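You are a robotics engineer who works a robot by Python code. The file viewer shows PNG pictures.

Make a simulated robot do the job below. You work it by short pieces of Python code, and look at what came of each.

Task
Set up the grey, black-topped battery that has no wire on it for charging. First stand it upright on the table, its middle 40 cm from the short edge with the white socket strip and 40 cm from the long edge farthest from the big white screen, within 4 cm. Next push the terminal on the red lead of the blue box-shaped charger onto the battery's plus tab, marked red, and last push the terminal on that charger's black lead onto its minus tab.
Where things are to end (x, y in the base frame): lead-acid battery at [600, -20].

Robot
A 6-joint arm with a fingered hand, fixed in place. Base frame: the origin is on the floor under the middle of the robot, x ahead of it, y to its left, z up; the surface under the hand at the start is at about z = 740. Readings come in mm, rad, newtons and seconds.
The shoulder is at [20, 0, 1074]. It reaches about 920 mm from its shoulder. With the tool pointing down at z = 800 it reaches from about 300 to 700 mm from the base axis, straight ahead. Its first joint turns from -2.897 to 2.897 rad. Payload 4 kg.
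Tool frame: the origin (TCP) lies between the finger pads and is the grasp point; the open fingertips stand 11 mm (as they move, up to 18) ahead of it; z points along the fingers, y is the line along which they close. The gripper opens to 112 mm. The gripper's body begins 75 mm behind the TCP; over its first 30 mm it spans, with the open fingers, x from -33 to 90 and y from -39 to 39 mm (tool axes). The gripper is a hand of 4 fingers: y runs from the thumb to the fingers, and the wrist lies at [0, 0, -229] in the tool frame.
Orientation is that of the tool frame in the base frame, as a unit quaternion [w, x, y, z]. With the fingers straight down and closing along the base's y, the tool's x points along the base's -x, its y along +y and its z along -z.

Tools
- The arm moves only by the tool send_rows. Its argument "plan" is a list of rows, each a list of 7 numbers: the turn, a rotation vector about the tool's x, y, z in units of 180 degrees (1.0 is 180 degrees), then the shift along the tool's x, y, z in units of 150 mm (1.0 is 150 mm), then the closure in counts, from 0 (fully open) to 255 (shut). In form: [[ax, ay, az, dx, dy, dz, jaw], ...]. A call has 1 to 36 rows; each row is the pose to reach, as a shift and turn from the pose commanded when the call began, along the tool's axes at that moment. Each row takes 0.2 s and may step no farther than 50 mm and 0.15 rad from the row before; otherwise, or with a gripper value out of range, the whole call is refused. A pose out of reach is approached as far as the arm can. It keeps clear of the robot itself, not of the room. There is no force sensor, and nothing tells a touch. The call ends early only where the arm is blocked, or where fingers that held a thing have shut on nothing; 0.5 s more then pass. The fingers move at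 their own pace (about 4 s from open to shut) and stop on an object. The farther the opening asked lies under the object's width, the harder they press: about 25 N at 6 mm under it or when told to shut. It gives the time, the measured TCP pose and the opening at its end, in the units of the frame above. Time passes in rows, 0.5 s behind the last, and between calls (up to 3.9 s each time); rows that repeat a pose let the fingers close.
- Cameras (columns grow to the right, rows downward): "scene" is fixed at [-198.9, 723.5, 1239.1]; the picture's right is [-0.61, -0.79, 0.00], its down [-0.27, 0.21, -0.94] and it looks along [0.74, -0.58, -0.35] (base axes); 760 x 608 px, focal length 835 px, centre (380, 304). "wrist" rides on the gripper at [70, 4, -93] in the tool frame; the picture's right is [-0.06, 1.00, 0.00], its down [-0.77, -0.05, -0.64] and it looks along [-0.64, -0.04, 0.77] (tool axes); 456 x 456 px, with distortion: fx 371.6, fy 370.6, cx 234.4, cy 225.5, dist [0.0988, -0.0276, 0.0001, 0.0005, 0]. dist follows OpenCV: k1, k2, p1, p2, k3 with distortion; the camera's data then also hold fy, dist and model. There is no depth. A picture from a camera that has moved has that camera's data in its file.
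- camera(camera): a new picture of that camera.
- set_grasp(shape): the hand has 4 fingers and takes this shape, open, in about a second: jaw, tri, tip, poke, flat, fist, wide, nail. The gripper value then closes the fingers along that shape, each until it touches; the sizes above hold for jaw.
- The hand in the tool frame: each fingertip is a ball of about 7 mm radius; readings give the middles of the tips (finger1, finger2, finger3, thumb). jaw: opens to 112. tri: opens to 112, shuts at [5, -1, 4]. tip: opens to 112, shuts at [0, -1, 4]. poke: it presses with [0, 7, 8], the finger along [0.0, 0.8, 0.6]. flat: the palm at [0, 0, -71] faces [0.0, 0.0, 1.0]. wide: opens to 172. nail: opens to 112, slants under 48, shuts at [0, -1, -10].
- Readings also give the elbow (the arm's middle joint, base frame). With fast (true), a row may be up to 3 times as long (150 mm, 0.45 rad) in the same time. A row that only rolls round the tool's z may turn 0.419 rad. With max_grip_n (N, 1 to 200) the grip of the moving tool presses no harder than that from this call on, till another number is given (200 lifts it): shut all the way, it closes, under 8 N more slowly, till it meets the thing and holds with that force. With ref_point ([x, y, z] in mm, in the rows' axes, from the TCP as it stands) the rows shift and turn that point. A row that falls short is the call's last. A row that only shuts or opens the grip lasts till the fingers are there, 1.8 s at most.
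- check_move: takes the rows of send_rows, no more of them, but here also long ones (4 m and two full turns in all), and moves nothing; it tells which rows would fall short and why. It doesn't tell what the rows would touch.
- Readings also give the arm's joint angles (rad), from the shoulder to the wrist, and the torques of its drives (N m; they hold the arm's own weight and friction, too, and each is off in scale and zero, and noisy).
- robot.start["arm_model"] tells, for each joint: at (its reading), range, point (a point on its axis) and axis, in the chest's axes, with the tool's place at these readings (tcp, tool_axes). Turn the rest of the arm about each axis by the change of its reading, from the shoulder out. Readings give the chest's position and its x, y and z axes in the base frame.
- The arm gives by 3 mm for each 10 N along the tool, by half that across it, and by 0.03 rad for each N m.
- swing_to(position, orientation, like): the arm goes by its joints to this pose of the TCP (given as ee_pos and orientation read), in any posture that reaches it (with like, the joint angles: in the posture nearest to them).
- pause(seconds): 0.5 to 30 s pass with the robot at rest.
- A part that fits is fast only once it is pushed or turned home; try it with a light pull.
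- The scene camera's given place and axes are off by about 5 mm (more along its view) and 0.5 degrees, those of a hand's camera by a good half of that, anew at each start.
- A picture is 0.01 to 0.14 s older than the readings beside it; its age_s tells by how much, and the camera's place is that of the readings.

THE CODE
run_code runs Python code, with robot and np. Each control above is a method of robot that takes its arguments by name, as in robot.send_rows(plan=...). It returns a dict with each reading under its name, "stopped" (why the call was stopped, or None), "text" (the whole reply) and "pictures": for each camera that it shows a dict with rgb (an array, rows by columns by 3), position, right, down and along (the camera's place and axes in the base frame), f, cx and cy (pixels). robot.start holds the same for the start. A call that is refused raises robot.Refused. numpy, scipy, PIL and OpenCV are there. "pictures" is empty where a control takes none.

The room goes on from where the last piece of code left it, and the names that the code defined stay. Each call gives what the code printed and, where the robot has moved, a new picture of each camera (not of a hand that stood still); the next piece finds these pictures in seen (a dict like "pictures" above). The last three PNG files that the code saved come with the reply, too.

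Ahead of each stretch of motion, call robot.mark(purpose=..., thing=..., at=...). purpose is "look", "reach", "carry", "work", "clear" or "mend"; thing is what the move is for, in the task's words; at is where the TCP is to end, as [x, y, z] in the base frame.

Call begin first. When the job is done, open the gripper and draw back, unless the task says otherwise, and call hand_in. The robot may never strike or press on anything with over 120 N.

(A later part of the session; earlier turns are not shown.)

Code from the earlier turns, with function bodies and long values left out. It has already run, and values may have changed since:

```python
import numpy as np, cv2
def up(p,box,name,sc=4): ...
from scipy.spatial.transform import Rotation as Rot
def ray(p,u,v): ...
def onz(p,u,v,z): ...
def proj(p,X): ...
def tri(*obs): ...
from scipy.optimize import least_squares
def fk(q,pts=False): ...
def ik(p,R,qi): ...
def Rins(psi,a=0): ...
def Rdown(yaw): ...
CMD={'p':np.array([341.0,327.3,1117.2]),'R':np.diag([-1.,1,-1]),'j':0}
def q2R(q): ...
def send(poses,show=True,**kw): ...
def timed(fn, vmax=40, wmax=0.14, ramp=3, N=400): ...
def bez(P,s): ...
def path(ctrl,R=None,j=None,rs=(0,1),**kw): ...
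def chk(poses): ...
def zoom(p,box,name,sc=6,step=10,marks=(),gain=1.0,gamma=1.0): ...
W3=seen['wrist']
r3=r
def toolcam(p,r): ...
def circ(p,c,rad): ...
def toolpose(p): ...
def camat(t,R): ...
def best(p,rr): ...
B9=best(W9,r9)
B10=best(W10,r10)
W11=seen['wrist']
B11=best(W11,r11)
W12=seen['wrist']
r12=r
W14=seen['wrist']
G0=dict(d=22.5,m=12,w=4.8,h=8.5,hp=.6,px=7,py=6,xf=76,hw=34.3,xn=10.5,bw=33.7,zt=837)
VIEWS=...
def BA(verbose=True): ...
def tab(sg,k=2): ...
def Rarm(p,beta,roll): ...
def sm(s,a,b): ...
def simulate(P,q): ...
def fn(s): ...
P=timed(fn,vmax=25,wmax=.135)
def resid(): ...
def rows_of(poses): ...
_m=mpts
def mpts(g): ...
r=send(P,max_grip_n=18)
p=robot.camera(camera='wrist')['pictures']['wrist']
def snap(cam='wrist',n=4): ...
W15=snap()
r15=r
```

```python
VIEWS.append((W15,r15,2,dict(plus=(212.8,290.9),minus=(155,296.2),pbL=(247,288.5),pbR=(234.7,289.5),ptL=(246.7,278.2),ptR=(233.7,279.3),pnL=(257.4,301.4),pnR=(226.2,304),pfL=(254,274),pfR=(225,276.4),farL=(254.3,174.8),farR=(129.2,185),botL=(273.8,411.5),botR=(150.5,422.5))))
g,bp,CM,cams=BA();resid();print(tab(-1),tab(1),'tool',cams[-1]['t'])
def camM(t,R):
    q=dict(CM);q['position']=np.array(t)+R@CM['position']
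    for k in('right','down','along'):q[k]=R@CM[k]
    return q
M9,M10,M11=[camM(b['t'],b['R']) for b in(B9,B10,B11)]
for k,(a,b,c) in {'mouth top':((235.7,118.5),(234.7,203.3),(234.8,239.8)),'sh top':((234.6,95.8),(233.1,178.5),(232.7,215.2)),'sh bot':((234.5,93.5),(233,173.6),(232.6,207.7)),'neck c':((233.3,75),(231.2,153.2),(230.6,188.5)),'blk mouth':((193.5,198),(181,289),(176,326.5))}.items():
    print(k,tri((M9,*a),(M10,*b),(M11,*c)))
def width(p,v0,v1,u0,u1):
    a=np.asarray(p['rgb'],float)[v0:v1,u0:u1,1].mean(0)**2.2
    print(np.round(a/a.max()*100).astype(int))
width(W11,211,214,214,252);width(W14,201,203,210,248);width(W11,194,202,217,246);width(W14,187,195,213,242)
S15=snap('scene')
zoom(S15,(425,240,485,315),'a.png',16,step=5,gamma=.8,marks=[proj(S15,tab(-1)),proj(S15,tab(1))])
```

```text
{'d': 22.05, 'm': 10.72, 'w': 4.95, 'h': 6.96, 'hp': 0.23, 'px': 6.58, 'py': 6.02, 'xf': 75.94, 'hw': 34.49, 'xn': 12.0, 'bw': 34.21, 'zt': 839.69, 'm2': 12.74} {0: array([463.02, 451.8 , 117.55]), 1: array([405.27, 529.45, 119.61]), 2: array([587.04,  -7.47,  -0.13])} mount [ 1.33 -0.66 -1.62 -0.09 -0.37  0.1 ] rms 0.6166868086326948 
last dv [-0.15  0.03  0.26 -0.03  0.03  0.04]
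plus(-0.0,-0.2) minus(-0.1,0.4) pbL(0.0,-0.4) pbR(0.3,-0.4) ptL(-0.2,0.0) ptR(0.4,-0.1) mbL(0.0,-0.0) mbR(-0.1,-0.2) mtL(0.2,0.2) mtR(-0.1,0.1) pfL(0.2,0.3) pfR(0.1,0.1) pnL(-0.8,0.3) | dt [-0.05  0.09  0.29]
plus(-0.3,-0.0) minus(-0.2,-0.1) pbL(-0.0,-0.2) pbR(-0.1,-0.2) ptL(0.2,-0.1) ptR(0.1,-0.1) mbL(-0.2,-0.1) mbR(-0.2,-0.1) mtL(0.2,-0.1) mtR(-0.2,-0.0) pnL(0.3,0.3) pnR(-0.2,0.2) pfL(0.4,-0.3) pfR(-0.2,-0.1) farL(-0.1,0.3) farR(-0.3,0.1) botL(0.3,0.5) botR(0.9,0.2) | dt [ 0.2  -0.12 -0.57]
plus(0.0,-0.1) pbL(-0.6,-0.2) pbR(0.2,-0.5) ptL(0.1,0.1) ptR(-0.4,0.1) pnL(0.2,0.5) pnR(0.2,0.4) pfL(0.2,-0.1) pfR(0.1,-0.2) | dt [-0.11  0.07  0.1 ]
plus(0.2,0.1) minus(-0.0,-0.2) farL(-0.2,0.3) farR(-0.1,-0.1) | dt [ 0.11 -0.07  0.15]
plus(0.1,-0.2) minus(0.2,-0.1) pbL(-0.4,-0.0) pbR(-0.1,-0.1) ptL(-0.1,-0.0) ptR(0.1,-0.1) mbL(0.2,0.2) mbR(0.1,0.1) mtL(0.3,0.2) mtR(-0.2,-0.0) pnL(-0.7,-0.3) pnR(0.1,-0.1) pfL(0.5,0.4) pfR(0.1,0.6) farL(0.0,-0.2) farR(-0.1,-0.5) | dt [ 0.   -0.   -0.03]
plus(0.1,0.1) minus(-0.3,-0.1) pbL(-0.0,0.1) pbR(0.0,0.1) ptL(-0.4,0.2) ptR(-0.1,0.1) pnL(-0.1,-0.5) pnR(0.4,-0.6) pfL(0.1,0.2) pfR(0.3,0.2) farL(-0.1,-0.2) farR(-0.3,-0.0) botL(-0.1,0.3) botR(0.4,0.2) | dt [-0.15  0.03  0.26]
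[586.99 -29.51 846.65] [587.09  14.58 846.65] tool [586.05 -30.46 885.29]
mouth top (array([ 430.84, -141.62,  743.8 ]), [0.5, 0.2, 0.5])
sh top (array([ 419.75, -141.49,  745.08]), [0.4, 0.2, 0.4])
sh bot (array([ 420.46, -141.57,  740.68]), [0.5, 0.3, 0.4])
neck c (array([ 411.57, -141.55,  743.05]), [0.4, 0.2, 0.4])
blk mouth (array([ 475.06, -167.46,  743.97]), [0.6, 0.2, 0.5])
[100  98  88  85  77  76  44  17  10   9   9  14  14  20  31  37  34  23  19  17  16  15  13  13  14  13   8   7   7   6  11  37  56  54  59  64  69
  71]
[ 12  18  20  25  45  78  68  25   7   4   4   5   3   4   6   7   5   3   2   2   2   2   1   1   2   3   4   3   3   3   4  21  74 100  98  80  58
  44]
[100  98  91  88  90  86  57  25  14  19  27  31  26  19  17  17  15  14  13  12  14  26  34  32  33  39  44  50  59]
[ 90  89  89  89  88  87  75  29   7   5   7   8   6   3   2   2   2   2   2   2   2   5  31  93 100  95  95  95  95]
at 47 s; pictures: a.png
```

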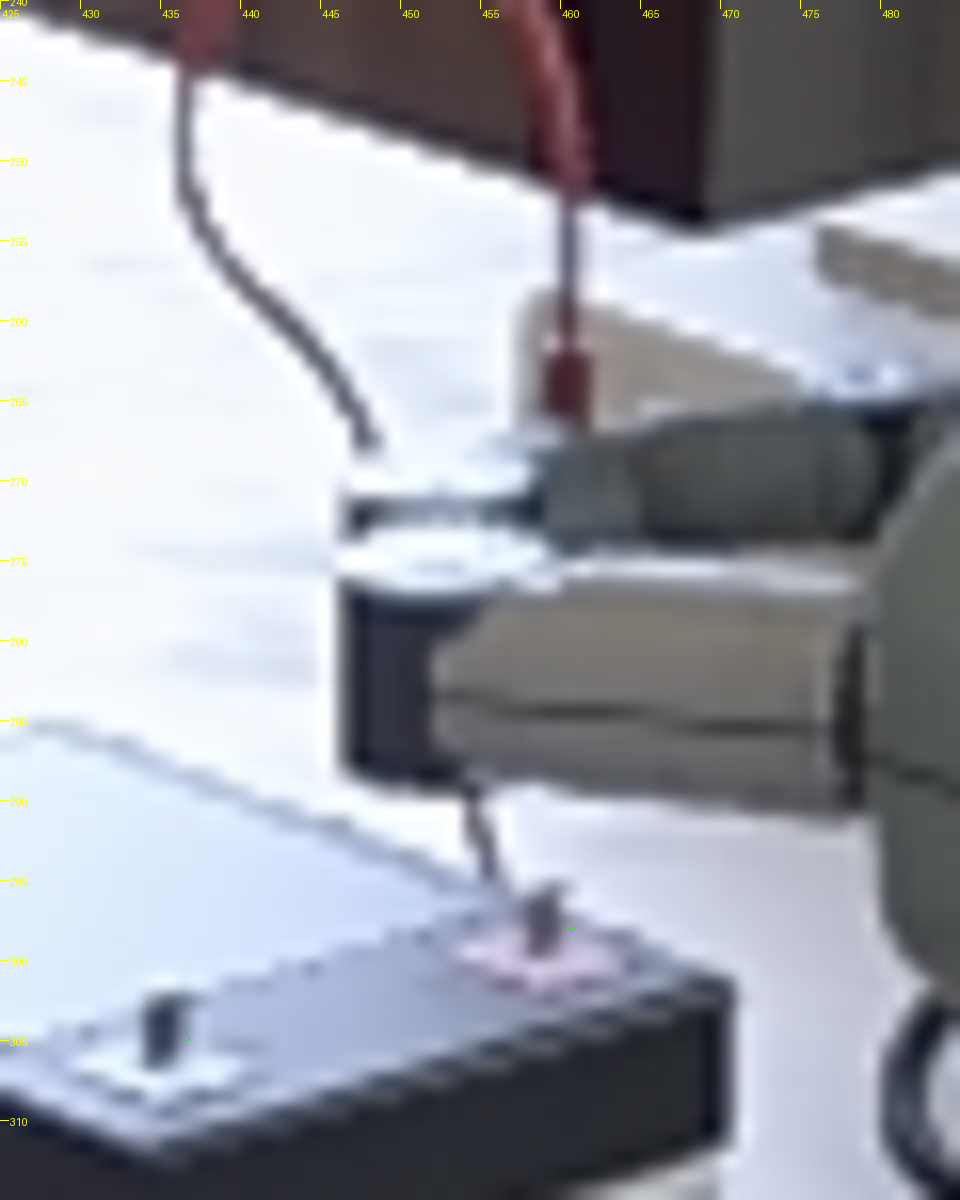

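```python
C15=cams[-1]
X,e=tri((C15,227.3,181.0),(S15,461.9,264.3));print('neck by scene',X,e,C15['R'].T@(X-C15['t']))
o,d=ray(C15,227.3,181.0)
for L in(104,106,108,110,112): print(L,C15['R'].T@(o+L*d-C15['t']),proj(S15,o+L*d))
F=[onz(M11,234.8,239.8,744.5),onz(M11,232.9,215.2,744.7),onz(M11,232.7,207.7,740.6),onz(M11,230.8,188.5,742.7),onz(M11,230.8,192.5,744.9)]
print(np.array(F)); print('in tool at W11',[B11['R'].T@(x-B11['t']) for x in F])
B12=best(W12,r12);print(B12['t'],'in tool at W12',[B12['R'].T@(x-B12['t']) for x in F],proj(camM(B12['t'],B12['R']),F))
# terminal frame: origin mouth centre, axes as the tool's at pickup
org=np.array([F[0][0]+.15,np.mean([f[1] for f in F]),742.6]);TF=(np.array(F)-org)@Rdown(0);TF[:,1]=0;print(TF)
def fitterm(obs,xm):
    def f(x):
        R=Rot.from_euler('yz',x[2:4],degrees=True).as_matrix()
        e=proj(CM,TF@R.T+[xm,x[0],x[1]])-np.array(obs,float)
        return e[np.isfinite(e)]
    so=least_squares(f,[0,-3,0,0]);return so.x,so.fun
nan=np.nan
for xm in(-9,-8,-7,-6): print(xm,fitterm([(nan,230.2),(229.6,207.3),(229.5,198.7),(227.4,181),(227.6,185.6)],xm))
```

```text
neck by scene [585.64 -28.33 895.82] [0.1, 0.1] [10.47 -2.11 -1.28]
104 [14.28 -1.7  -7.29] [465.07 262.38]
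106 [13.18 -1.8  -5.63] [464.21 262.97]
108 [12.08 -1.91 -3.96] [463.36 263.55]
110 [10.98 -2.01 -2.29] [462.51 264.13]
112 [ 9.88 -2.12 -0.62] [461.66 264.71]
[[ 430.01 -141.12  744.5 ]
 [ 419.92 -141.08  744.7 ]
 [ 420.25 -141.15  740.6 ]
 [ 411.71 -141.15  742.7 ]
 [ 411.56 -141.14  744.9 ]]
in tool at W11 [array([-7.4 , -1.02, -7.96]), array([ 2.69, -0.93, -8.14]), array([ 2.34, -1.01, -4.04]), array([10.89, -0.97, -6.12]), array([11.05, -0.95, -8.32])]
[ 423.31 -140.03  738.03] in tool at W12 [array([-6.68, -1.04, -6.5 ]), array([ 3.41, -0.96, -6.67]), array([ 3.06, -1.08, -2.58]), array([11.61, -1.03, -4.66]), array([11.77, -0.99, -6.86])] [[234.55 235.03]
 [232.63 210.28]
 [232.32 202.98]
 [230.45 183.56]
 [230.51 187.45]]
[[ 0.15  0.   -1.9 ]
 [10.24  0.   -2.1 ]
 [ 9.9   0.    2.  ]
 [18.44  0.   -0.1 ]
 [18.6   0.   -2.3 ]]
-9 (array([-2.13,  0.54,  1.91,  0.18]), array([-0.32, -0.13, -0.57,  0.1 ,  0.73,  0.17,  0.45, -0.13, -0.23]))
-8 (array([-2.06, -0.62,  2.78,  0.23]), array([-0.23, -0.12, -0.46,  0.1 ,  0.57,  0.16,  0.35, -0.13, -0.17]))
-7 (array([-1.98, -1.78,  3.64,  0.27]), array([-0.15, -0.11, -0.35,  0.1 ,  0.41,  0.15,  0.25, -0.13, -0.11]))
-6 (array([-1.91, -2.94,  4.49,  0.32]), array([-0.07, -0.1 , -0.25,  0.1 ,  0.24,  0.14,  0.15, -0.13, -0.05]))
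at 47 s; pictures: none, as the robot has not moved
```

```python
mouth=np.array([-7.1,-2.0,-1.6]);RI=Rins(0.5,4)
tp=tab(-1);pt=tp+[0,0,4]-RI@mouth
P=path([[pt[0],pt[1],pt[2]+12],pt],RI,vmax=8,wmax=.015,ramp=2)
simulate(P,np.array(r['joint angles']));chk(P)
r=send(P)
W16=snap();r16=r;print(best(W16,r)['t'])
zoom(W16,(135,170,300,310),'a.png',8,gamma=.7,step=5)
S16=snap('scene');zoom(S16,(425,240,485,315),'b.png',16,step=5,gamma=.8)
```

```text
[587. -30. 882.] [ 0.05  1.15  0.    2.22  0.03 -1.72  1.6 ] 0.0 wrist [359. -20. 898.] cam [499. -31. 958.]
[588. -31. 876.] [ 0.05  1.16  0.    2.2   0.09 -1.73  1.65] 0.0 wrist [360. -23. 892.] cam [500. -32. 952.]
[588. -31. 870.] [ 0.04  1.18  0.    2.19  0.14 -1.73  1.71] 0.0 wrist [360. -26. 886.] cam [501. -34. 947.]
[589. -31. 865.] [ 0.04  1.2   0.    2.18  0.19 -1.74  1.76] 0.0 wrist [361. -29. 881.] cam [501. -35. 942.]
[589. -31. 860.] [ 0.04  1.21  0.    2.17  0.24 -1.75  1.81] 0.0 wrist [361. -32. 876.] cam [502. -36. 936.]
[589. -31. 858.] [ 0.04  1.22  0.    2.16  0.27 -1.75  1.83] 0.0 wrist [361. -33. 874.] cam [502. -37. 934.]
6 every row is in reach
fingertips at the last pose, as now bent (base frame): [[591.0, -103.0, 877.0], [580.0, -38.0, 859.0], [591.0, -97.0, 839.0], [579.0, -21.0, 859.0]]
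time_s: 49.0
ee_pos: [589.7, -32.2, 857.6]
orientation: [-0.002, 0.732, 0.001, 0.681]
gripper_width: 0.2
shape: nail
fingertips: [[18.7, 71.6, -0.2], [-0.1, 5.5, -8.8], [-19.4, 66.3, 3.0], [-0.1, -10.1, -9.5]]
joint angles: [0.04, 1.22, 0.0, 2.164, 0.251, -1.747, 1.815]
joint torques: [0.62, -22.44, -0.34, -0.69, 0.3, -0.66, 0.19]
elbow: [398.6, -17.3, 1172.3]
joints allow a turn about the tool's z of: [1.222, -4.887]
chest position: [0.5, 0.1, 1073.6]
chest axes: [[1.0, 0.0, 0.0], [0.0, 1.0, 0.0], [0.0, 0.0, 1.0]]
cmd [589.1  -31.5  857.63] err [ 0.6  -0.7  -0.03] rot err deg [ 0.09  0.13 -0.26]
[589.23 -31.82 857.01]
at 49 s; pictures: scene, wrist, a.png, b.png
```

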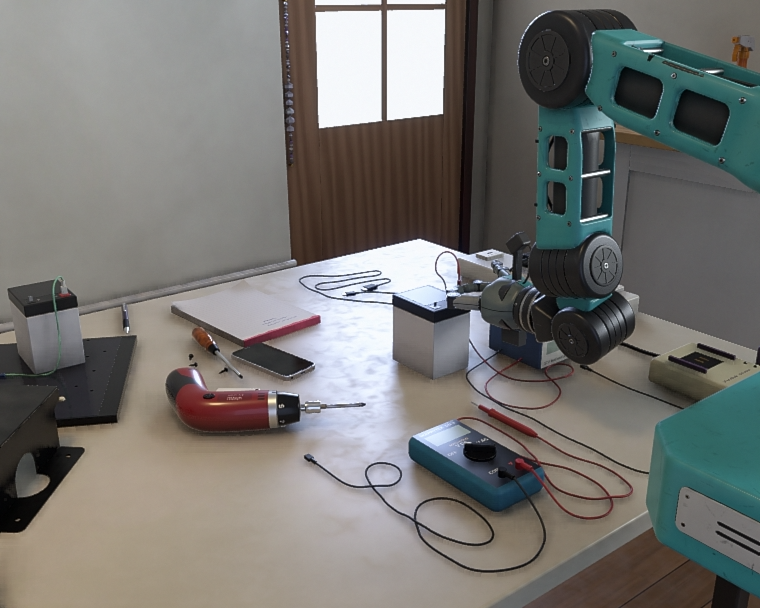

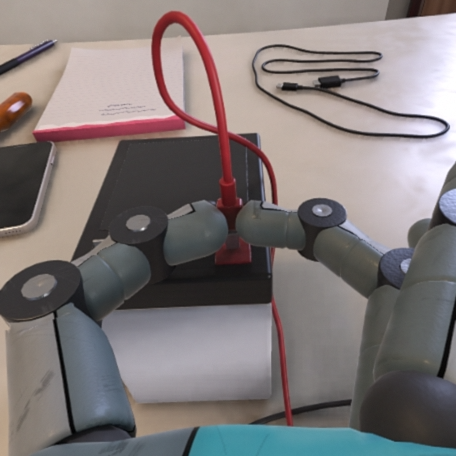

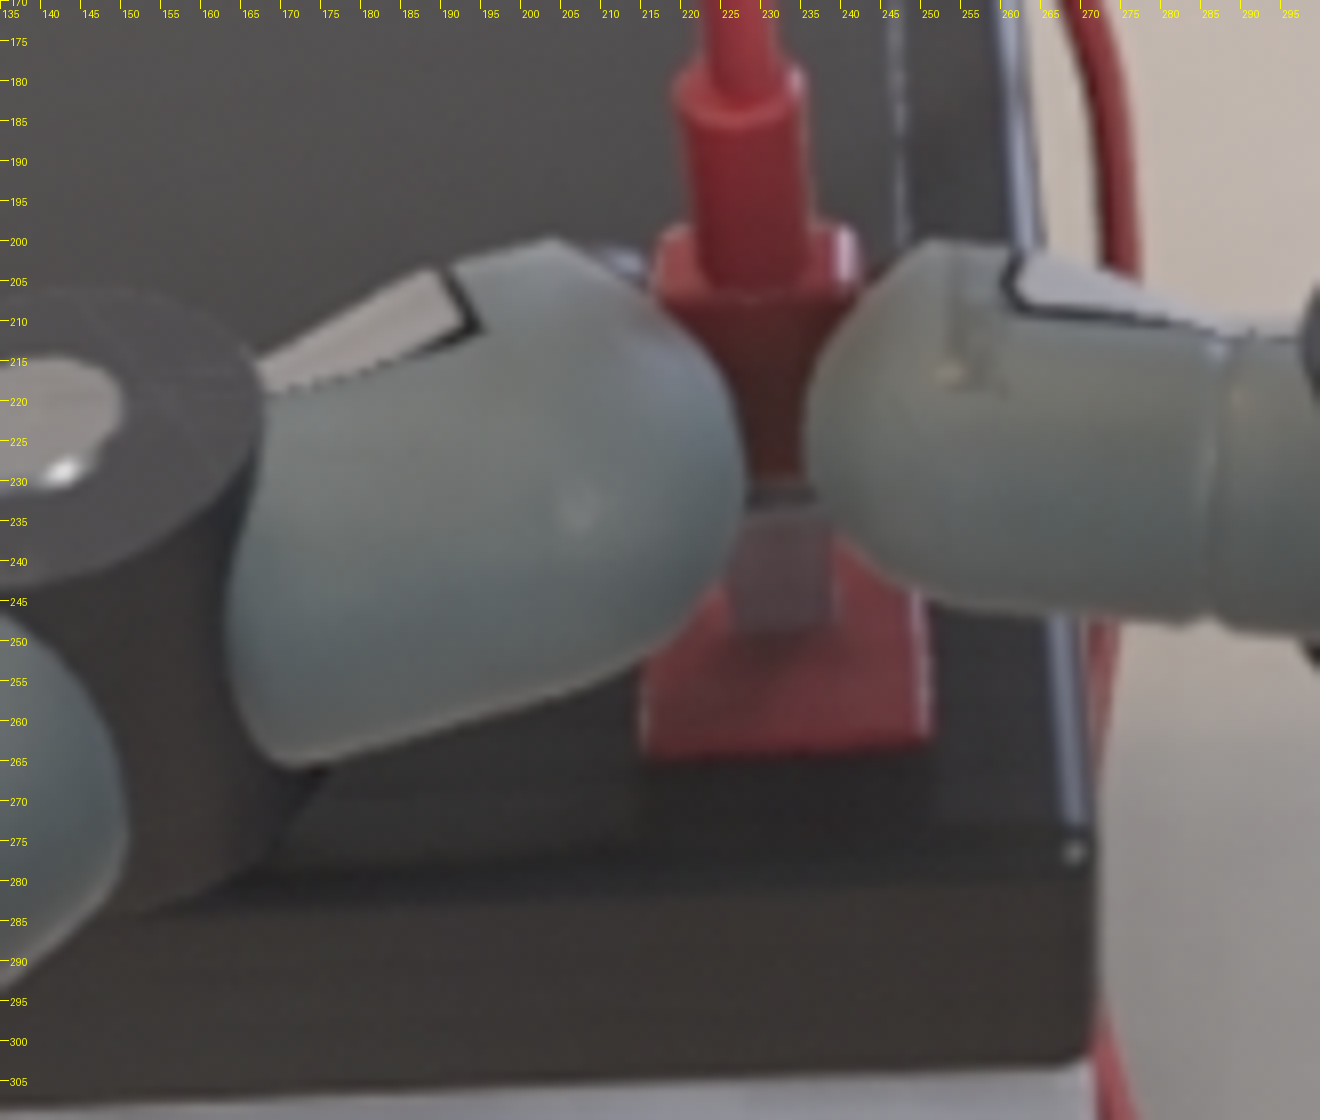

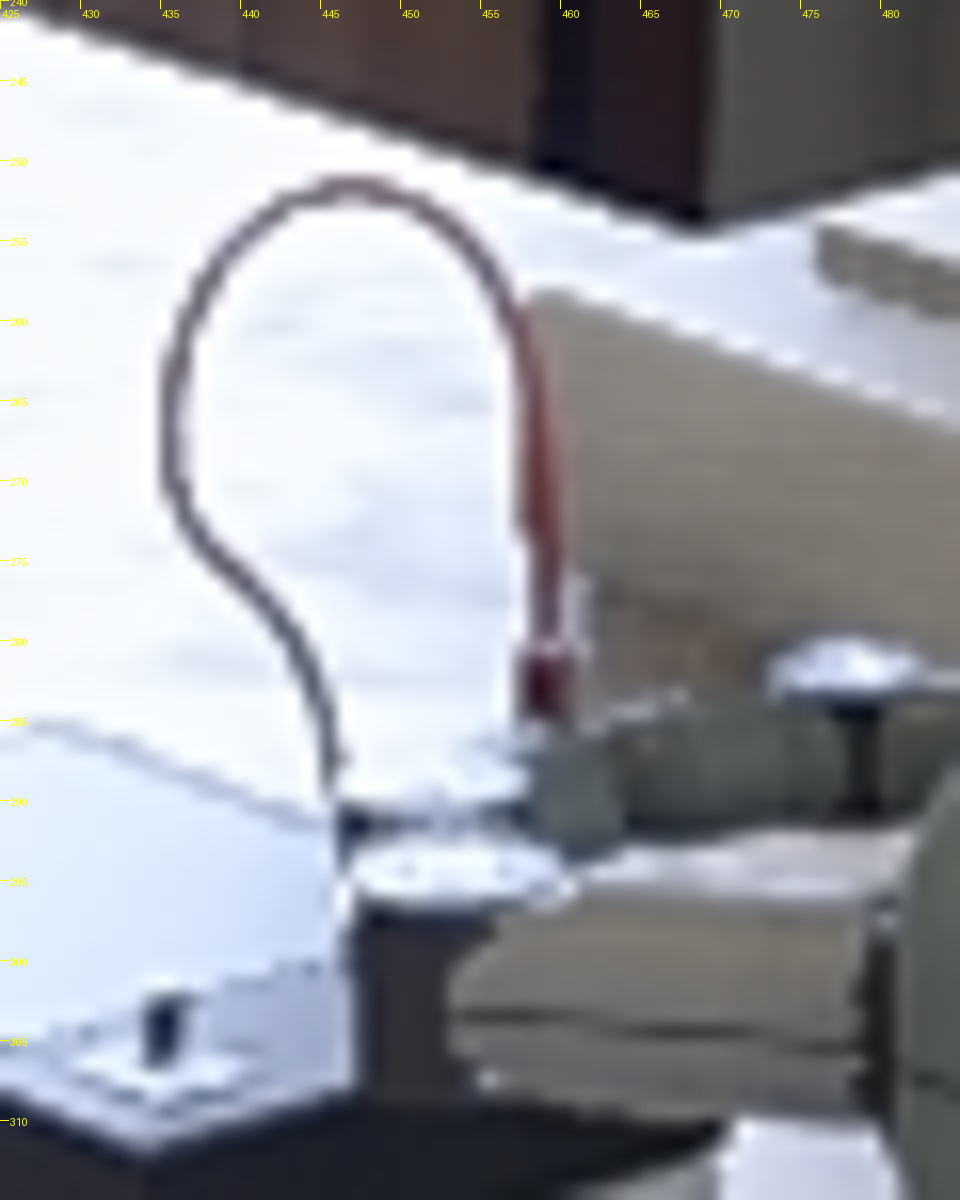

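```python
VIEWS.append((W16,r16,2,dict(pbL=(239.8,248.6),pbR=(225.8,249.2),pnL=(251.3,262.3),pnR=(215,264),farL=(258.5,132.8),farR=(120.2,139.7),botL=(271.5,398.5),botR=(139,403.5))))
g,bp,CM,cams=BA();resid();C=cams[-1]
print('tool',C['t'],'tab',tab(-1),proj(C,tab(-1)))
for xm in(-8,-7,-6):
    x,_=fitterm([(nan,230.0),(229.5,207.3),(229.4,198.7),(227.3,181),(227.5,185.6)],xm)
    print(xm,x,C['t']+C['R']@[xm,x[0],x[1]]-tab(-1))
```

```text
{'d': 21.98, 'm': 10.69, 'w': 4.93, 'h': 6.93, 'hp': 0.22, 'px': 6.57, 'py': 6.01, 'xf': 75.8, 'hw': 34.35, 'xn': 11.3, 'bw': 34.14, 'zt': 841.35, 'm2': 12.7} {0: array([463.7 , 450.48, 117.45]), 1: array([406.07, 528.08, 119.51]), 2: array([585.52,  -7.5 ,  -0.17])} mount [ 2.81 -0.44 -2.93 -0.04 -0.41  0.2 ] rms 0.7355754928316824 
last dv [-0.13  0.07  0.48  0.12  0.04 -0.  ]
plus(-0.0,-0.1) minus(-0.1,0.4) pbL(0.1,-0.4) pbR(0.3,-0.4) ptL(-0.2,0.0) ptR(0.4,-0.1) mbL(0.1,-0.1) mbR(-0.1,-0.3) mtL(0.2,0.2) mtR(-0.1,0.1) pfL(0.3,0.3) pfR(0.2,0.1) pnL(-0.8,0.3) | dt [-0.01 -0.05  0.4 ]
plus(-0.3,-0.0) minus(-0.2,-0.0) pbL(-0.0,-0.2) pbR(-0.1,-0.2) ptL(0.2,-0.1) ptR(0.0,-0.1) mbL(-0.2,-0.0) mbR(-0.2,-0.1) mtL(0.2,-0.0) mtR(-0.2,-0.0) pnL(0.3,0.3) pnR(-0.2,0.2) pfL(0.4,-0.3) pfR(-0.2,-0.1) farL(0.1,0.3) farR(-0.3,0.1) botL(0.5,0.3) botR(0.3,0.1) | dt [ 0.26  0.03 -0.63]
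plus(0.0,-0.1) pbL(-0.5,-0.2) pbR(0.2,-0.5) ptL(0.1,0.1) ptR(-0.4,0.1) pnL(0.3,0.5) pnR(0.2,0.4) pfL(0.2,-0.1) pfR(0.1,-0.2) | dt [-0.19  0.11  0.21]
plus(0.2,0.0) minus(-0.1,-0.3) farL(0.0,0.3) farR(-0.2,0.0) | dt [ 0.19 -0.11  0.07]
plus(0.1,-0.2) minus(0.1,-0.0) pbL(-0.4,-0.0) pbR(-0.1,-0.1) ptL(-0.1,-0.0) ptR(0.1,-0.1) mbL(0.1,0.2) mbR(0.0,0.1) mtL(0.3,0.2) mtR(-0.2,-0.0) pnL(-0.7,-0.3) pnR(0.1,-0.2) pfL(0.5,0.4) pfR(0.1,0.6) farL(0.2,-0.2) farR(-0.2,-0.4) | dt [ 0.    0.   -0.12]
plus(0.0,0.1) minus(-0.3,-0.1) pbL(-0.1,0.2) pbR(-0.0,0.2) ptL(-0.5,0.2) ptR(-0.1,0.1) pnL(-0.1,-0.4) pnR(0.3,-0.5) pfL(0.1,0.2) pfR(0.3,0.2) farL(-0.1,-0.4) farR(-0.1,-0.2) botL(-0.2,0.4) botR(1.3,0.1) | dt [-0.11 -0.05 -0.02]
pbL(0.5,0.1) pbR(0.2,0.2) pnL(-0.2,-0.2) pnR(0.1,-0.3) farL(0.5,-0.2) farR(-0.4,0.8) botL(0.2,0.2) botR(-1.4,-0.4) | dt [-0.13  0.07  0.48]
tool [589.1  -31.75 857.49] tab [585.46 -29.49 848.28] [231.72 234.75]
-8 [-2.21 -0.27  1.73  0.29] [ 2.78 -0.04  1.26]
-7 [-2.13 -1.43  2.6   0.33] [ 1.7  -0.12  2.34]
-6 [-2.05 -2.59  3.45  0.38] [ 0.62 -0.21  3.42]
at 49 s; pictures: none, as the robot has not moved
```

```python
robot.mark(purpose='work',thing="red lead's terminal onto the battery's plus tab",at=[588.6,-31.4,845])
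p0=CMD['p'].copy()
r=send([(p0+d,RI,255) for d in([-.5,.15,-1],[-.5,.15,-2.5],[-.5,.15,-4],[-.5,.15,-5.5],[-.5,.15,-7])])
W17=snap();r17=r;print(best(W17,r)['t'])
zoom(W17,(135,170,300,310),'a.png',8,gamma=.7,step=5)
S17=snap('scene');zoom(S17,(425,240,485,315),'b.png',16,step=5,gamma=.8)
```

```text
time_s: 50.1
ee_pos: [589.8, -30.5, 855.6]
orientation: [-0.001, 0.73, 0.001, 0.683]
gripper_width: 0.2
shape: nail
fingertips: [[18.7, 71.6, -0.2], [-0.1, 5.5, -8.8], [-19.4, 66.3, 3.0], [-0.1, -10.1, -9.5]]
joint angles: [0.038, 1.229, 0.0, 2.155, 0.244, -1.752, 1.808]
joint torques: [-0.11, -17.47, -0.44, 1.13, 0.05, 1.06, 0.15]
elbow: [399.4, -16.8, 1169.7]
joints allow a turn about the tool's z of: [1.222, -4.712]
chest position: [0.3, 0.1, 1073.6]
chest axes: [[1.0, 0.0, 0.0002], [0.0, 1.0, 0.0], [-0.0002, 0.0, 1.0]]
cmd [588.6  -31.35 850.63] err [1.2  0.85 4.97] rot err deg [ 0.01 -0.19 -0.34]
[590.12 -30.41 854.83]
at 50 s; pictures: scene, wrist, a.png, b.png
```

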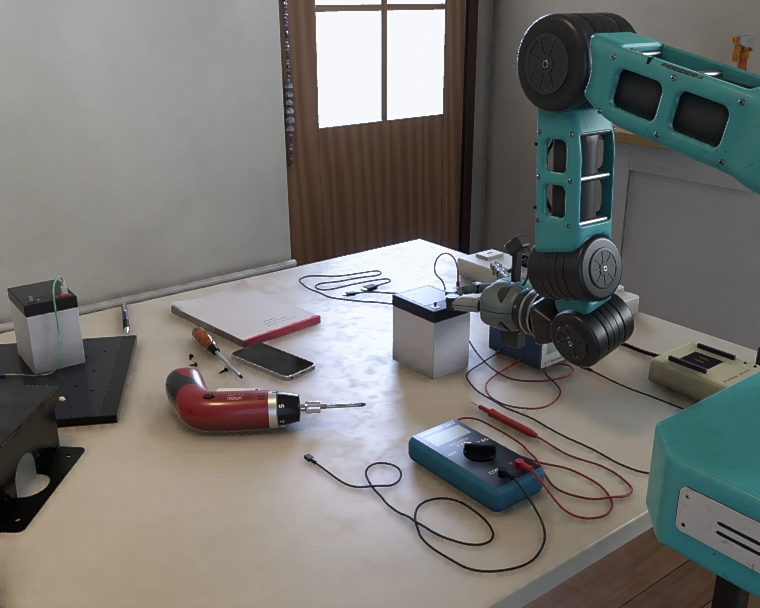

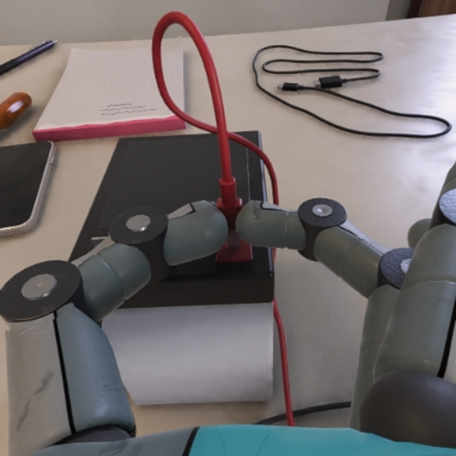

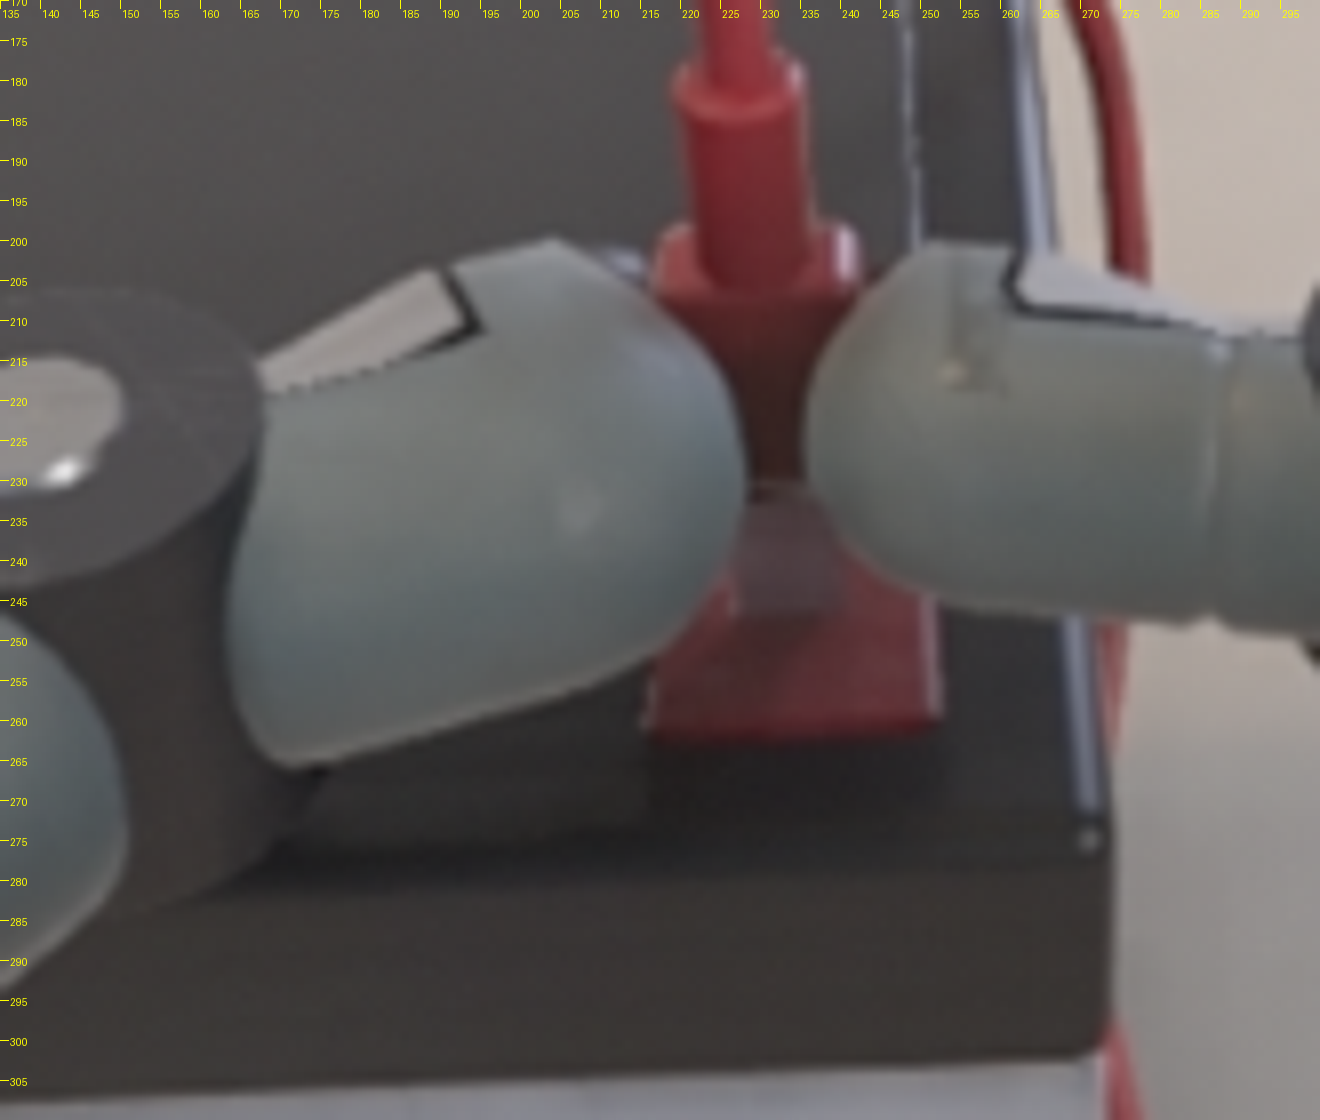

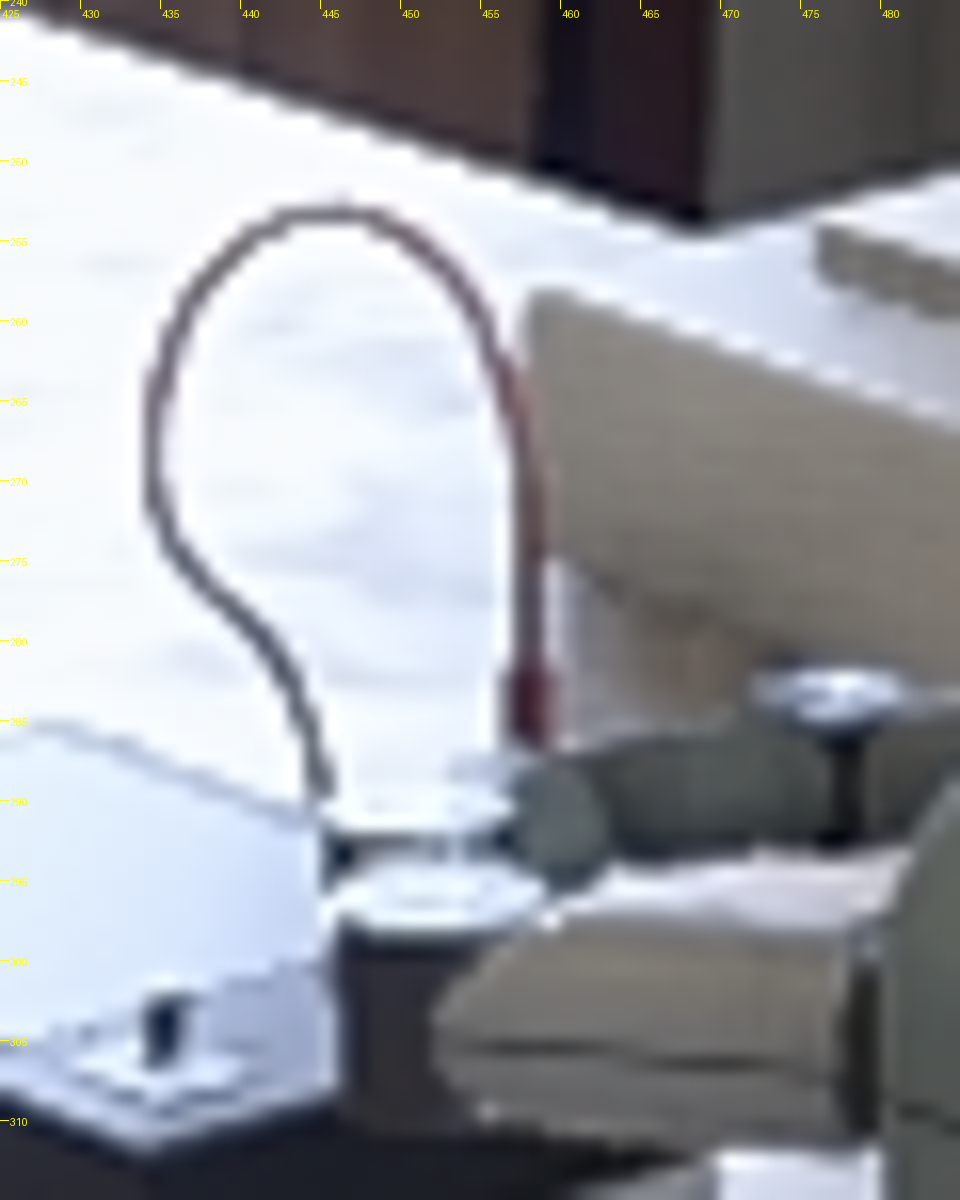

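```python
from scipy.ndimage import map_coordinates,gaussian_filter
# back to the fit without the loosely read corners
VIEWS[-1]=(W16,r16,2,dict(pbL=(239.8,248.6),pbR=(225.8,249.2),pnL=(251.3,262.3),pnR=(215,264)))
g,bp,CM,cams=BA()
def gray(p,sg=1.0): return gaussian_filter(np.asarray(p['rgb'],float).mean(2),sg)
def rays(p,uv):
    K=np.array([[p['f'],0,p['cx']],[0,p['fy'],p['cy']],[0,0,1]])
    xy=cv2.undistortPoints(uv[:,None].astype(float),K,np.array(p['dist']))[:,0]
    return xy[:,:1]*p['right']+xy[:,1:]*p['down']+p['along']
HM=np.ones((456,456),np.uint8)
cv2.fillPoly(HM,[np.array([(0,255),(60,250),(100,225),(110,198),(170,196),(212,188),(212,170),(245,170),(250,192),(345,190),(395,235),(415,200),(440,180),(456,150),(456,456),(0,456)])],0)
cv2.fillPoly(HM,[np.array([(112,325),(150,292),(178,274),(228,255),(290,258),(315,265),(360,300),(345,370),(343,418),(145,420),(135,380)])],1)
def register(Cref,pref,pnew,t0,R0,bk=2,mask=HM):
    a=gray(pref);gy,gx=np.gradient(a);red=lambda p:cv2.dilate(((np.asarray(p['rgb'],float)[...,0]-np.asarray(p['rgb'],float)[...,1])>45).astype(np.uint8),np.ones((9,9)))
    m=(np.hypot(gx,gy)>2.5)&(mask>0);m[:4]=0;m[:,:4]=0;m[:,-4:]=0
    rd=red(pref)>0;m&=~rd;rn=(red(pnew)>0)|(mask==0)
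    v,u=np.nonzero(m);uv=np.c_[u,v]+.5;D=rays(Cref,uv);o=Cref['position']
    b=bp[bk];lo=np.array([b[0]-g['xn']-.3,b[1]-g['hw']-1.2,738]);hi=np.array([b[0]+g['xf']+2.5,b[1]+g['hw']+1.2,g['zt']])
    t1=(lo-o)/D;t2=(hi-o)/D;tn=np.minimum(t1,t2).max(1);tf=np.maximum(t1,t2).min(1)
    T=np.where(tn<tf,tn,(742-o[2])/D[:,2]);X=o+D*T[:,None];ok=(T>0)&(X[:,0]<1130);X=X[ok];u=u[ok];v=v[ok]
    x=np.zeros(6)
    for sg in(3,1.5,1):
        A=gray(pref,sg)[v,u];Bn=gray(pnew,sg)
        def uvof(x): return proj(camM(t0+x[:3],Rot.from_rotvec(np.radians(x[3:6])).as_matrix()@R0),X)-.5
        w=uvof(x);k=(w>3).all(1)&(w<452).all(1);k[k]&=~rn[w[k,1].astype(int),w[k,0].astype(int)]
        def f(y):
            w=uvof(y)[k];return np.r_[map_coordinates(Bn,[w[:,1],w[:,0]],order=1,mode='nearest')*(1+y[6])-A[k],y[3:6]*20]
        so=least_squares(f,np.r_[x,0],loss='cauchy',f_scale=4,diff_step=None,x_scale=[1,1,1,.3,.3,.3,.05],jac='3-point');x=so.x[:6]
    C=camM(t0+x[:3],Rot.from_rotvec(np.radians(x[3:])).as_matrix()@R0);C['t']=t0+x[:3];C['R']=Rot.from_rotvec(np.radians(x[3:])).as_matrix()@R0
    print('reg',C['t'],'delta to readings',x,'n',k.sum(),'med',np.median(np.abs(so.fun)).round(2))
    return C
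C15=cams[-2]
b=best(W16,r16);C16=register(C15,W15,W16,b['t'],b['R'])
b=best(W17,r17);C17=register(C16,W16,W17,b['t'],b['R'])
print(tab(-1),proj(C17,tab(-1)))
robot.mark(purpose='mend',thing="red lead's terminal onto the battery's plus tab",at=[587.2,-31.5,856.5])
r=send([(np.array(d),RI,255) for d in([588.6,-31.35,854],[588.2,-31.4,856.5],[587.2,-31.5,856.8])])
W18=snap();r18=r;b=best(W18,r);C18=register(C17,W17,W18,b['t'],b['R'])
zoom(W18,(185,170,280,280),'a.png',10,gamma=.6,step=5)
```

```text
{'d': 22.05, 'm': 10.72, 'w': 4.95, 'h': 6.96, 'hp': 0.23, 'px': 6.59, 'py': 6.02, 'xf': 75.95, 'hw': 34.5, 'xn': 12.02, 'bw': 34.21, 'zt': 839.65, 'm2': 12.74} {0: array([463.06, 451.74, 117.55]), 1: array([405.3 , 529.39, 119.61]), 2: array([586.96,  -7.47,  -0.13])} mount [ 1.41 -0.68 -1.58 -0.09 -0.37  0.09] rms 0.6057754142227324 
last dv [ 0.16  0.02  0.08  0.    0.   -0.  ]
reg [589.42 -31.69 857.26] delta to readings [ 0.19  0.12  0.24 -0.    0.05  0.03] n 20109 med 3.94
reg [590.45 -31.18 855.09] delta to readings [ 0.33 -0.77  0.26 -0.02  0.05  0.02] n 23971 med 1.35
[586.91 -29.53 846.61] [233.03 232.72]
time_s: 50.8
ee_pos: [586.5, -30.1, 857.0]
orientation: [-0.001, 0.732, 0.001, 0.682]
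gripper_width: 0.2
shape: nail
fingertips: [[18.7, 71.6, -0.2], [-0.1, 5.5, -8.8], [-19.4, 66.3, 3.0], [-0.1, -10.1, -9.5]]
joint angles: [0.04, 1.22, 0.0, 2.171, 0.241, -1.752, 1.805]
joint torques: [0.39, -22.26, -0.33, -0.22, 0.28, -0.83, 0.2]
elbow: [398.2, -15.0, 1169.7]
joints allow a turn about the tool's z of: [1.222, -4.712]
chest position: [0.5, 0.1, 1073.6]
chest axes: [[1.0, 0.0, 0.0], [0.0, 1.0, 0.0], [0.0, 0.0, 1.0]]
cmd [587.2 -31.5 856.8] err [-0.7  1.4  0.2] rot err deg [ 0.01  0.05 -0.34]
reg [587.77 -31.12 857.56] delta to readings [ 0.65 -0.58  0.55  0.01 -0.    0.06] n 24126 med 1.67
at 51 s; pictures: scene, wrist, a.png
```

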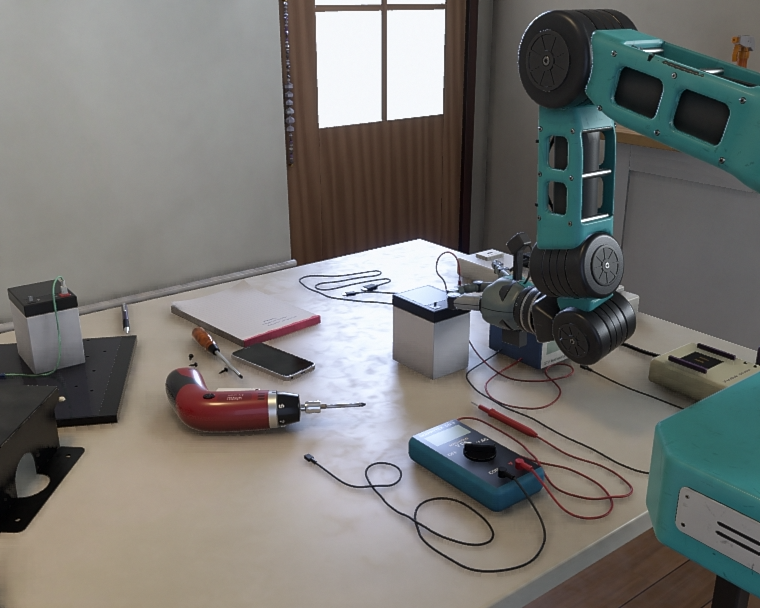

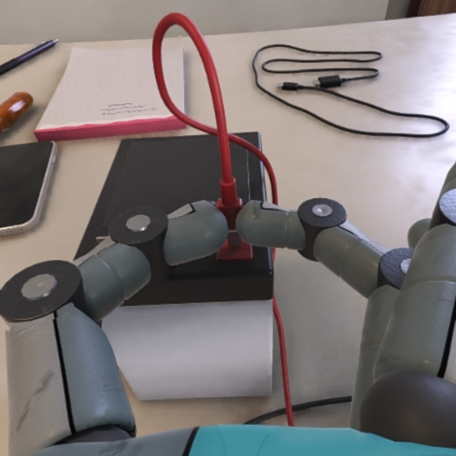

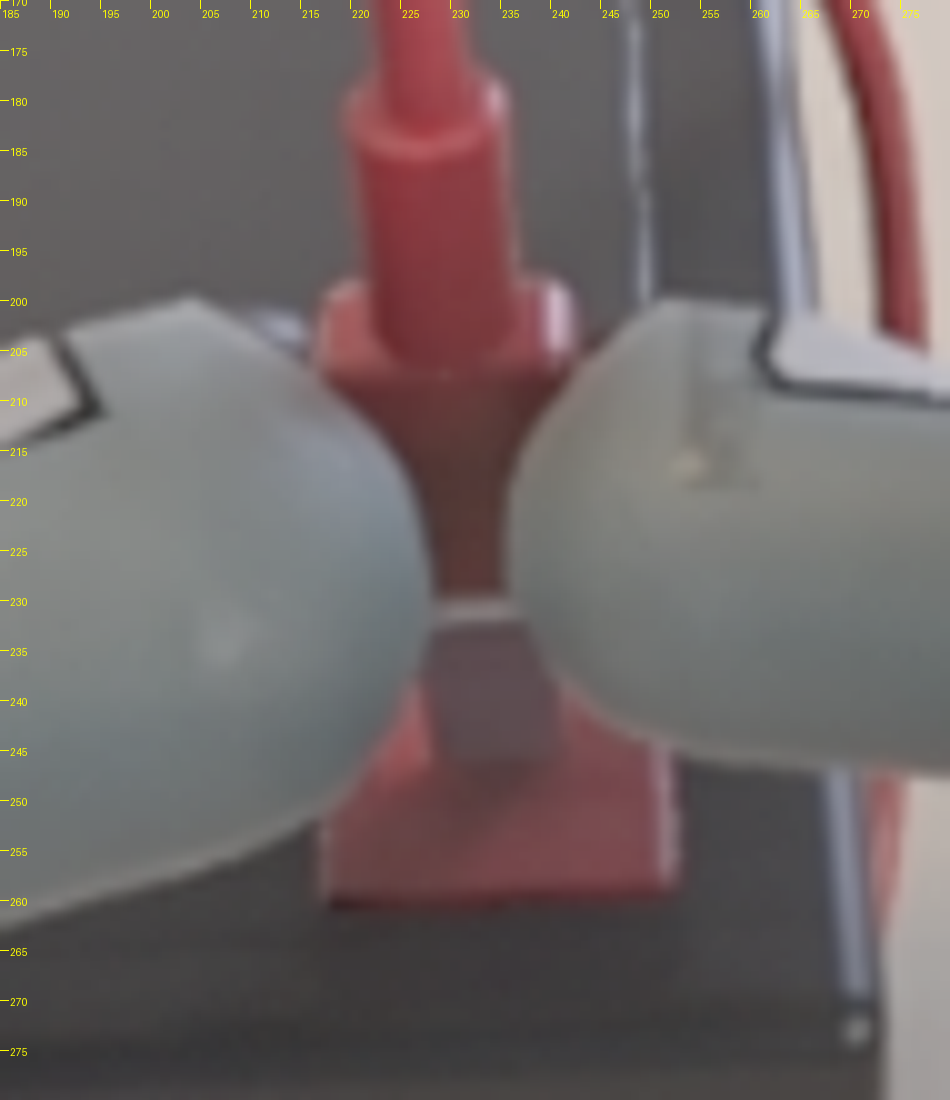

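```python
robot.mark(purpose='work',thing="red lead's terminal onto the battery's plus tab",at=[587.3,-32.3,848])
r=send([(np.array(d),RI,255) for d in([587.3,-32.3,856.3],[587.3,-32.3,855],[587.3,-32.3,853.7],[587.3,-32.3,852.4])])
def look(Cref,pref,**kw):
    W=snap();b=best(W,r);C=register(Cref,pref,W,b['t'],b['R'],**kw)
    zoom(W,(185,170,280,280),'a.png',10,gamma=.6,step=5)
    S=snap('scene');zoom(S,(415,250,485,320),'b.png',14,step=5,gamma=.8)
    return W,C
W19,C19=look(C17,W17)
```

```text
time_s: 51.8
ee_pos: [585.7, -31.0, 854.5]
orientation: [-0.001, 0.731, 0.001, 0.682]
gripper_width: 0.2
shape: nail
fingertips: [[18.7, 71.6, -0.2], [-0.1, 5.5, -8.8], [-19.4, 66.3, 3.0], [-0.1, -10.1, -9.5]]
joint angles: [0.04, 1.229, 0.0, 2.166, 0.243, -1.759, 1.806]
joint torques: [-0.14, -18.48, -0.3, 0.13, 0.09, 0.14, 0.13]
elbow: [401.1, -13.3, 1169.5]
joints allow a turn about the tool's z of: [1.222, -4.712]
chest position: [0.4, 0.1, 1073.6]
chest axes: [[1.0, 0.0, 0.0001], [0.0, 1.0, 0.0], [-0.0001, 0.0, 1.0]]
cmd [587.3 -32.3 852.4] err [-1.6  1.3  2.1] rot err deg [ 0.01 -0.03 -0.34]
reg [587.43 -31.58 855.05] delta to readings [ 1.   -0.48  0.96  0.   -0.07 -0.  ] n 23794 med 1.55
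at 52 s; pictures: scene, wrist, a.png, b.png
```

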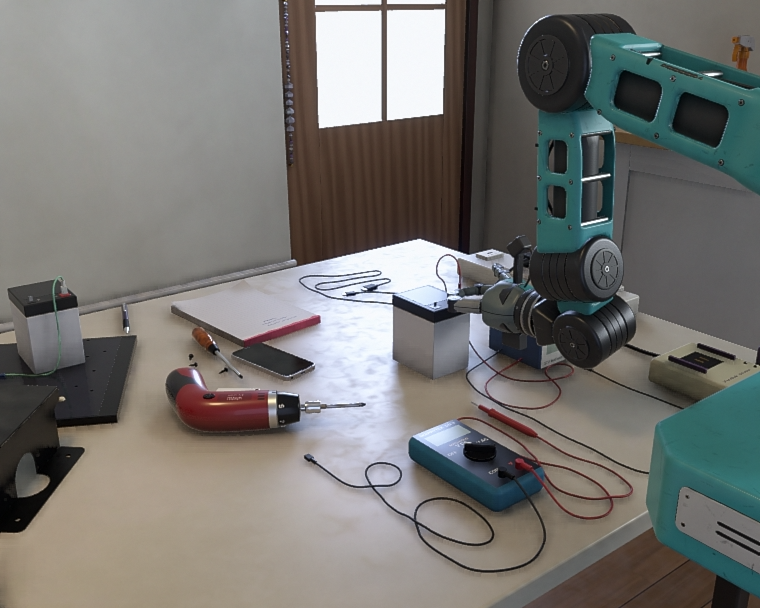

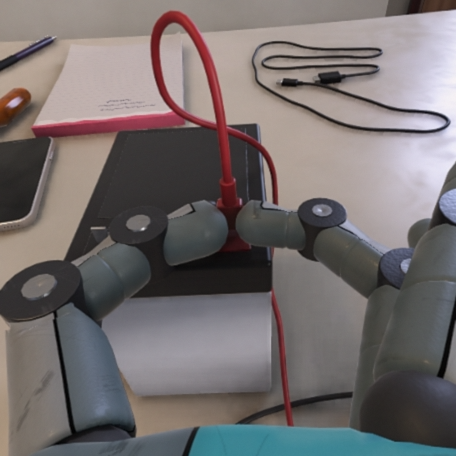

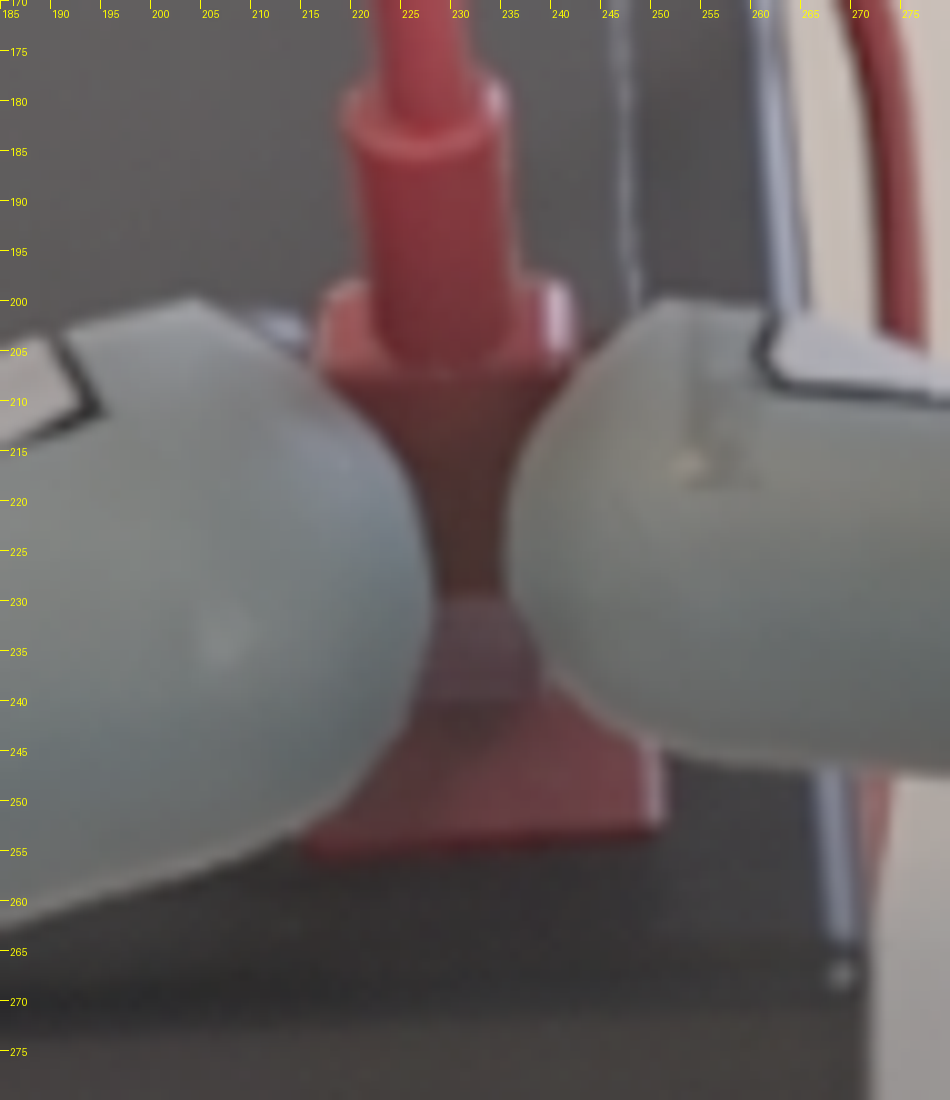

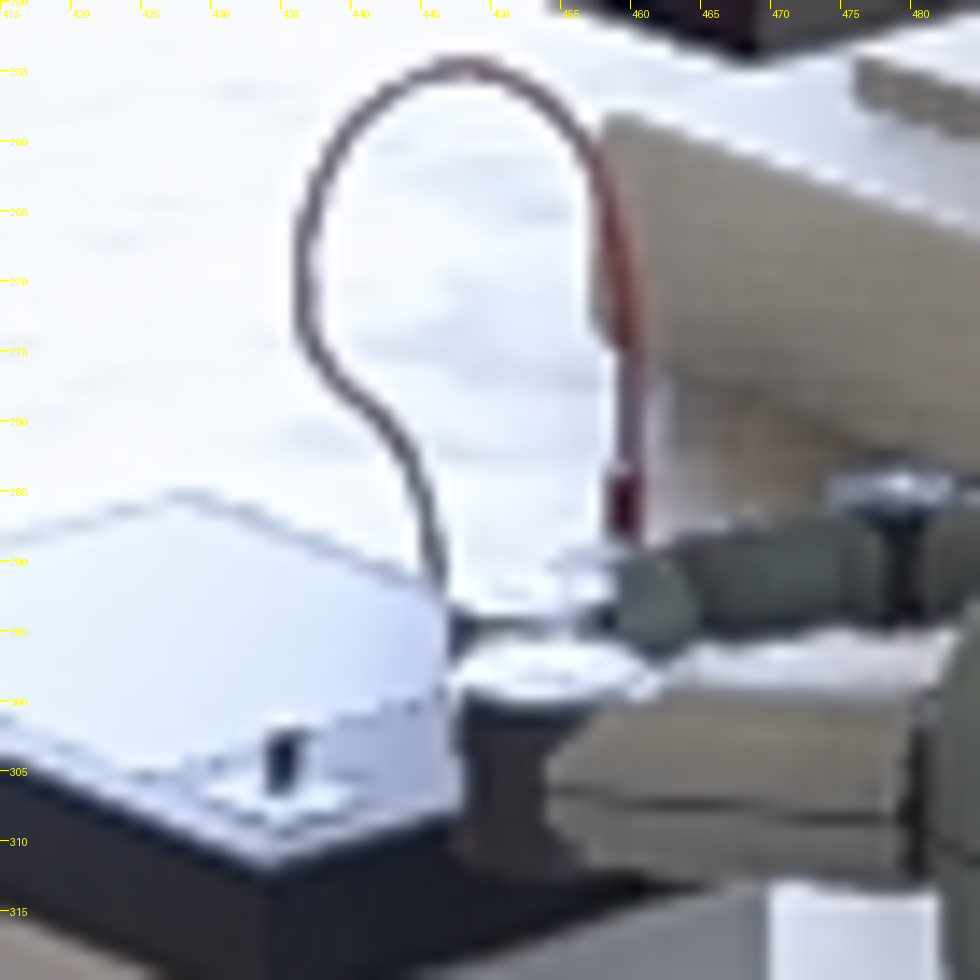

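```python
r=send([(np.array(d),RI,255) for d in([587.8,-32.3,852.6],[588.3,-32.3,852.6],[588.3,-32.3,852.0])])
W20,C20=look(C17,W17)
```

```text
time_s: 52.8
ee_pos: [587.8, -33.0, 851.9]
orientation: [-0.002, 0.733, 0.001, 0.681]
gripper_width: 0.2
shape: nail
fingertips: [[18.7, 71.6, -0.2], [-0.1, 5.5, -8.8], [-19.4, 66.3, 3.0], [-0.1, -10.1, -9.5]]
joint angles: [0.042, 1.232, 0.0, 2.159, 0.253, -1.754, 1.817]
joint torques: [0.91, -21.72, -0.14, -0.97, 0.29, -0.75, 0.2]
elbow: [398.5, -16.7, 1167.2]
joints allow a turn about the tool's z of: [1.222, -4.887]
chest position: [0.5, 0.1, 1073.6]
chest axes: [[1.0, 0.0, 0.0], [0.0, 1.0, 0.0], [0.0, 0.0, 1.0]]
cmd [588.3 -32.3 852. ] err [-0.5 -0.7 -0.1] rot err deg [ 0.09  0.21 -0.26]
reg [588.6  -32.5  853.03] delta to readings [ 0.36  0.27  0.41 -0.04  0.04  0.05] n 23455 med 1.76
at 53 s; pictures: scene, wrist, a.png, b.png
```

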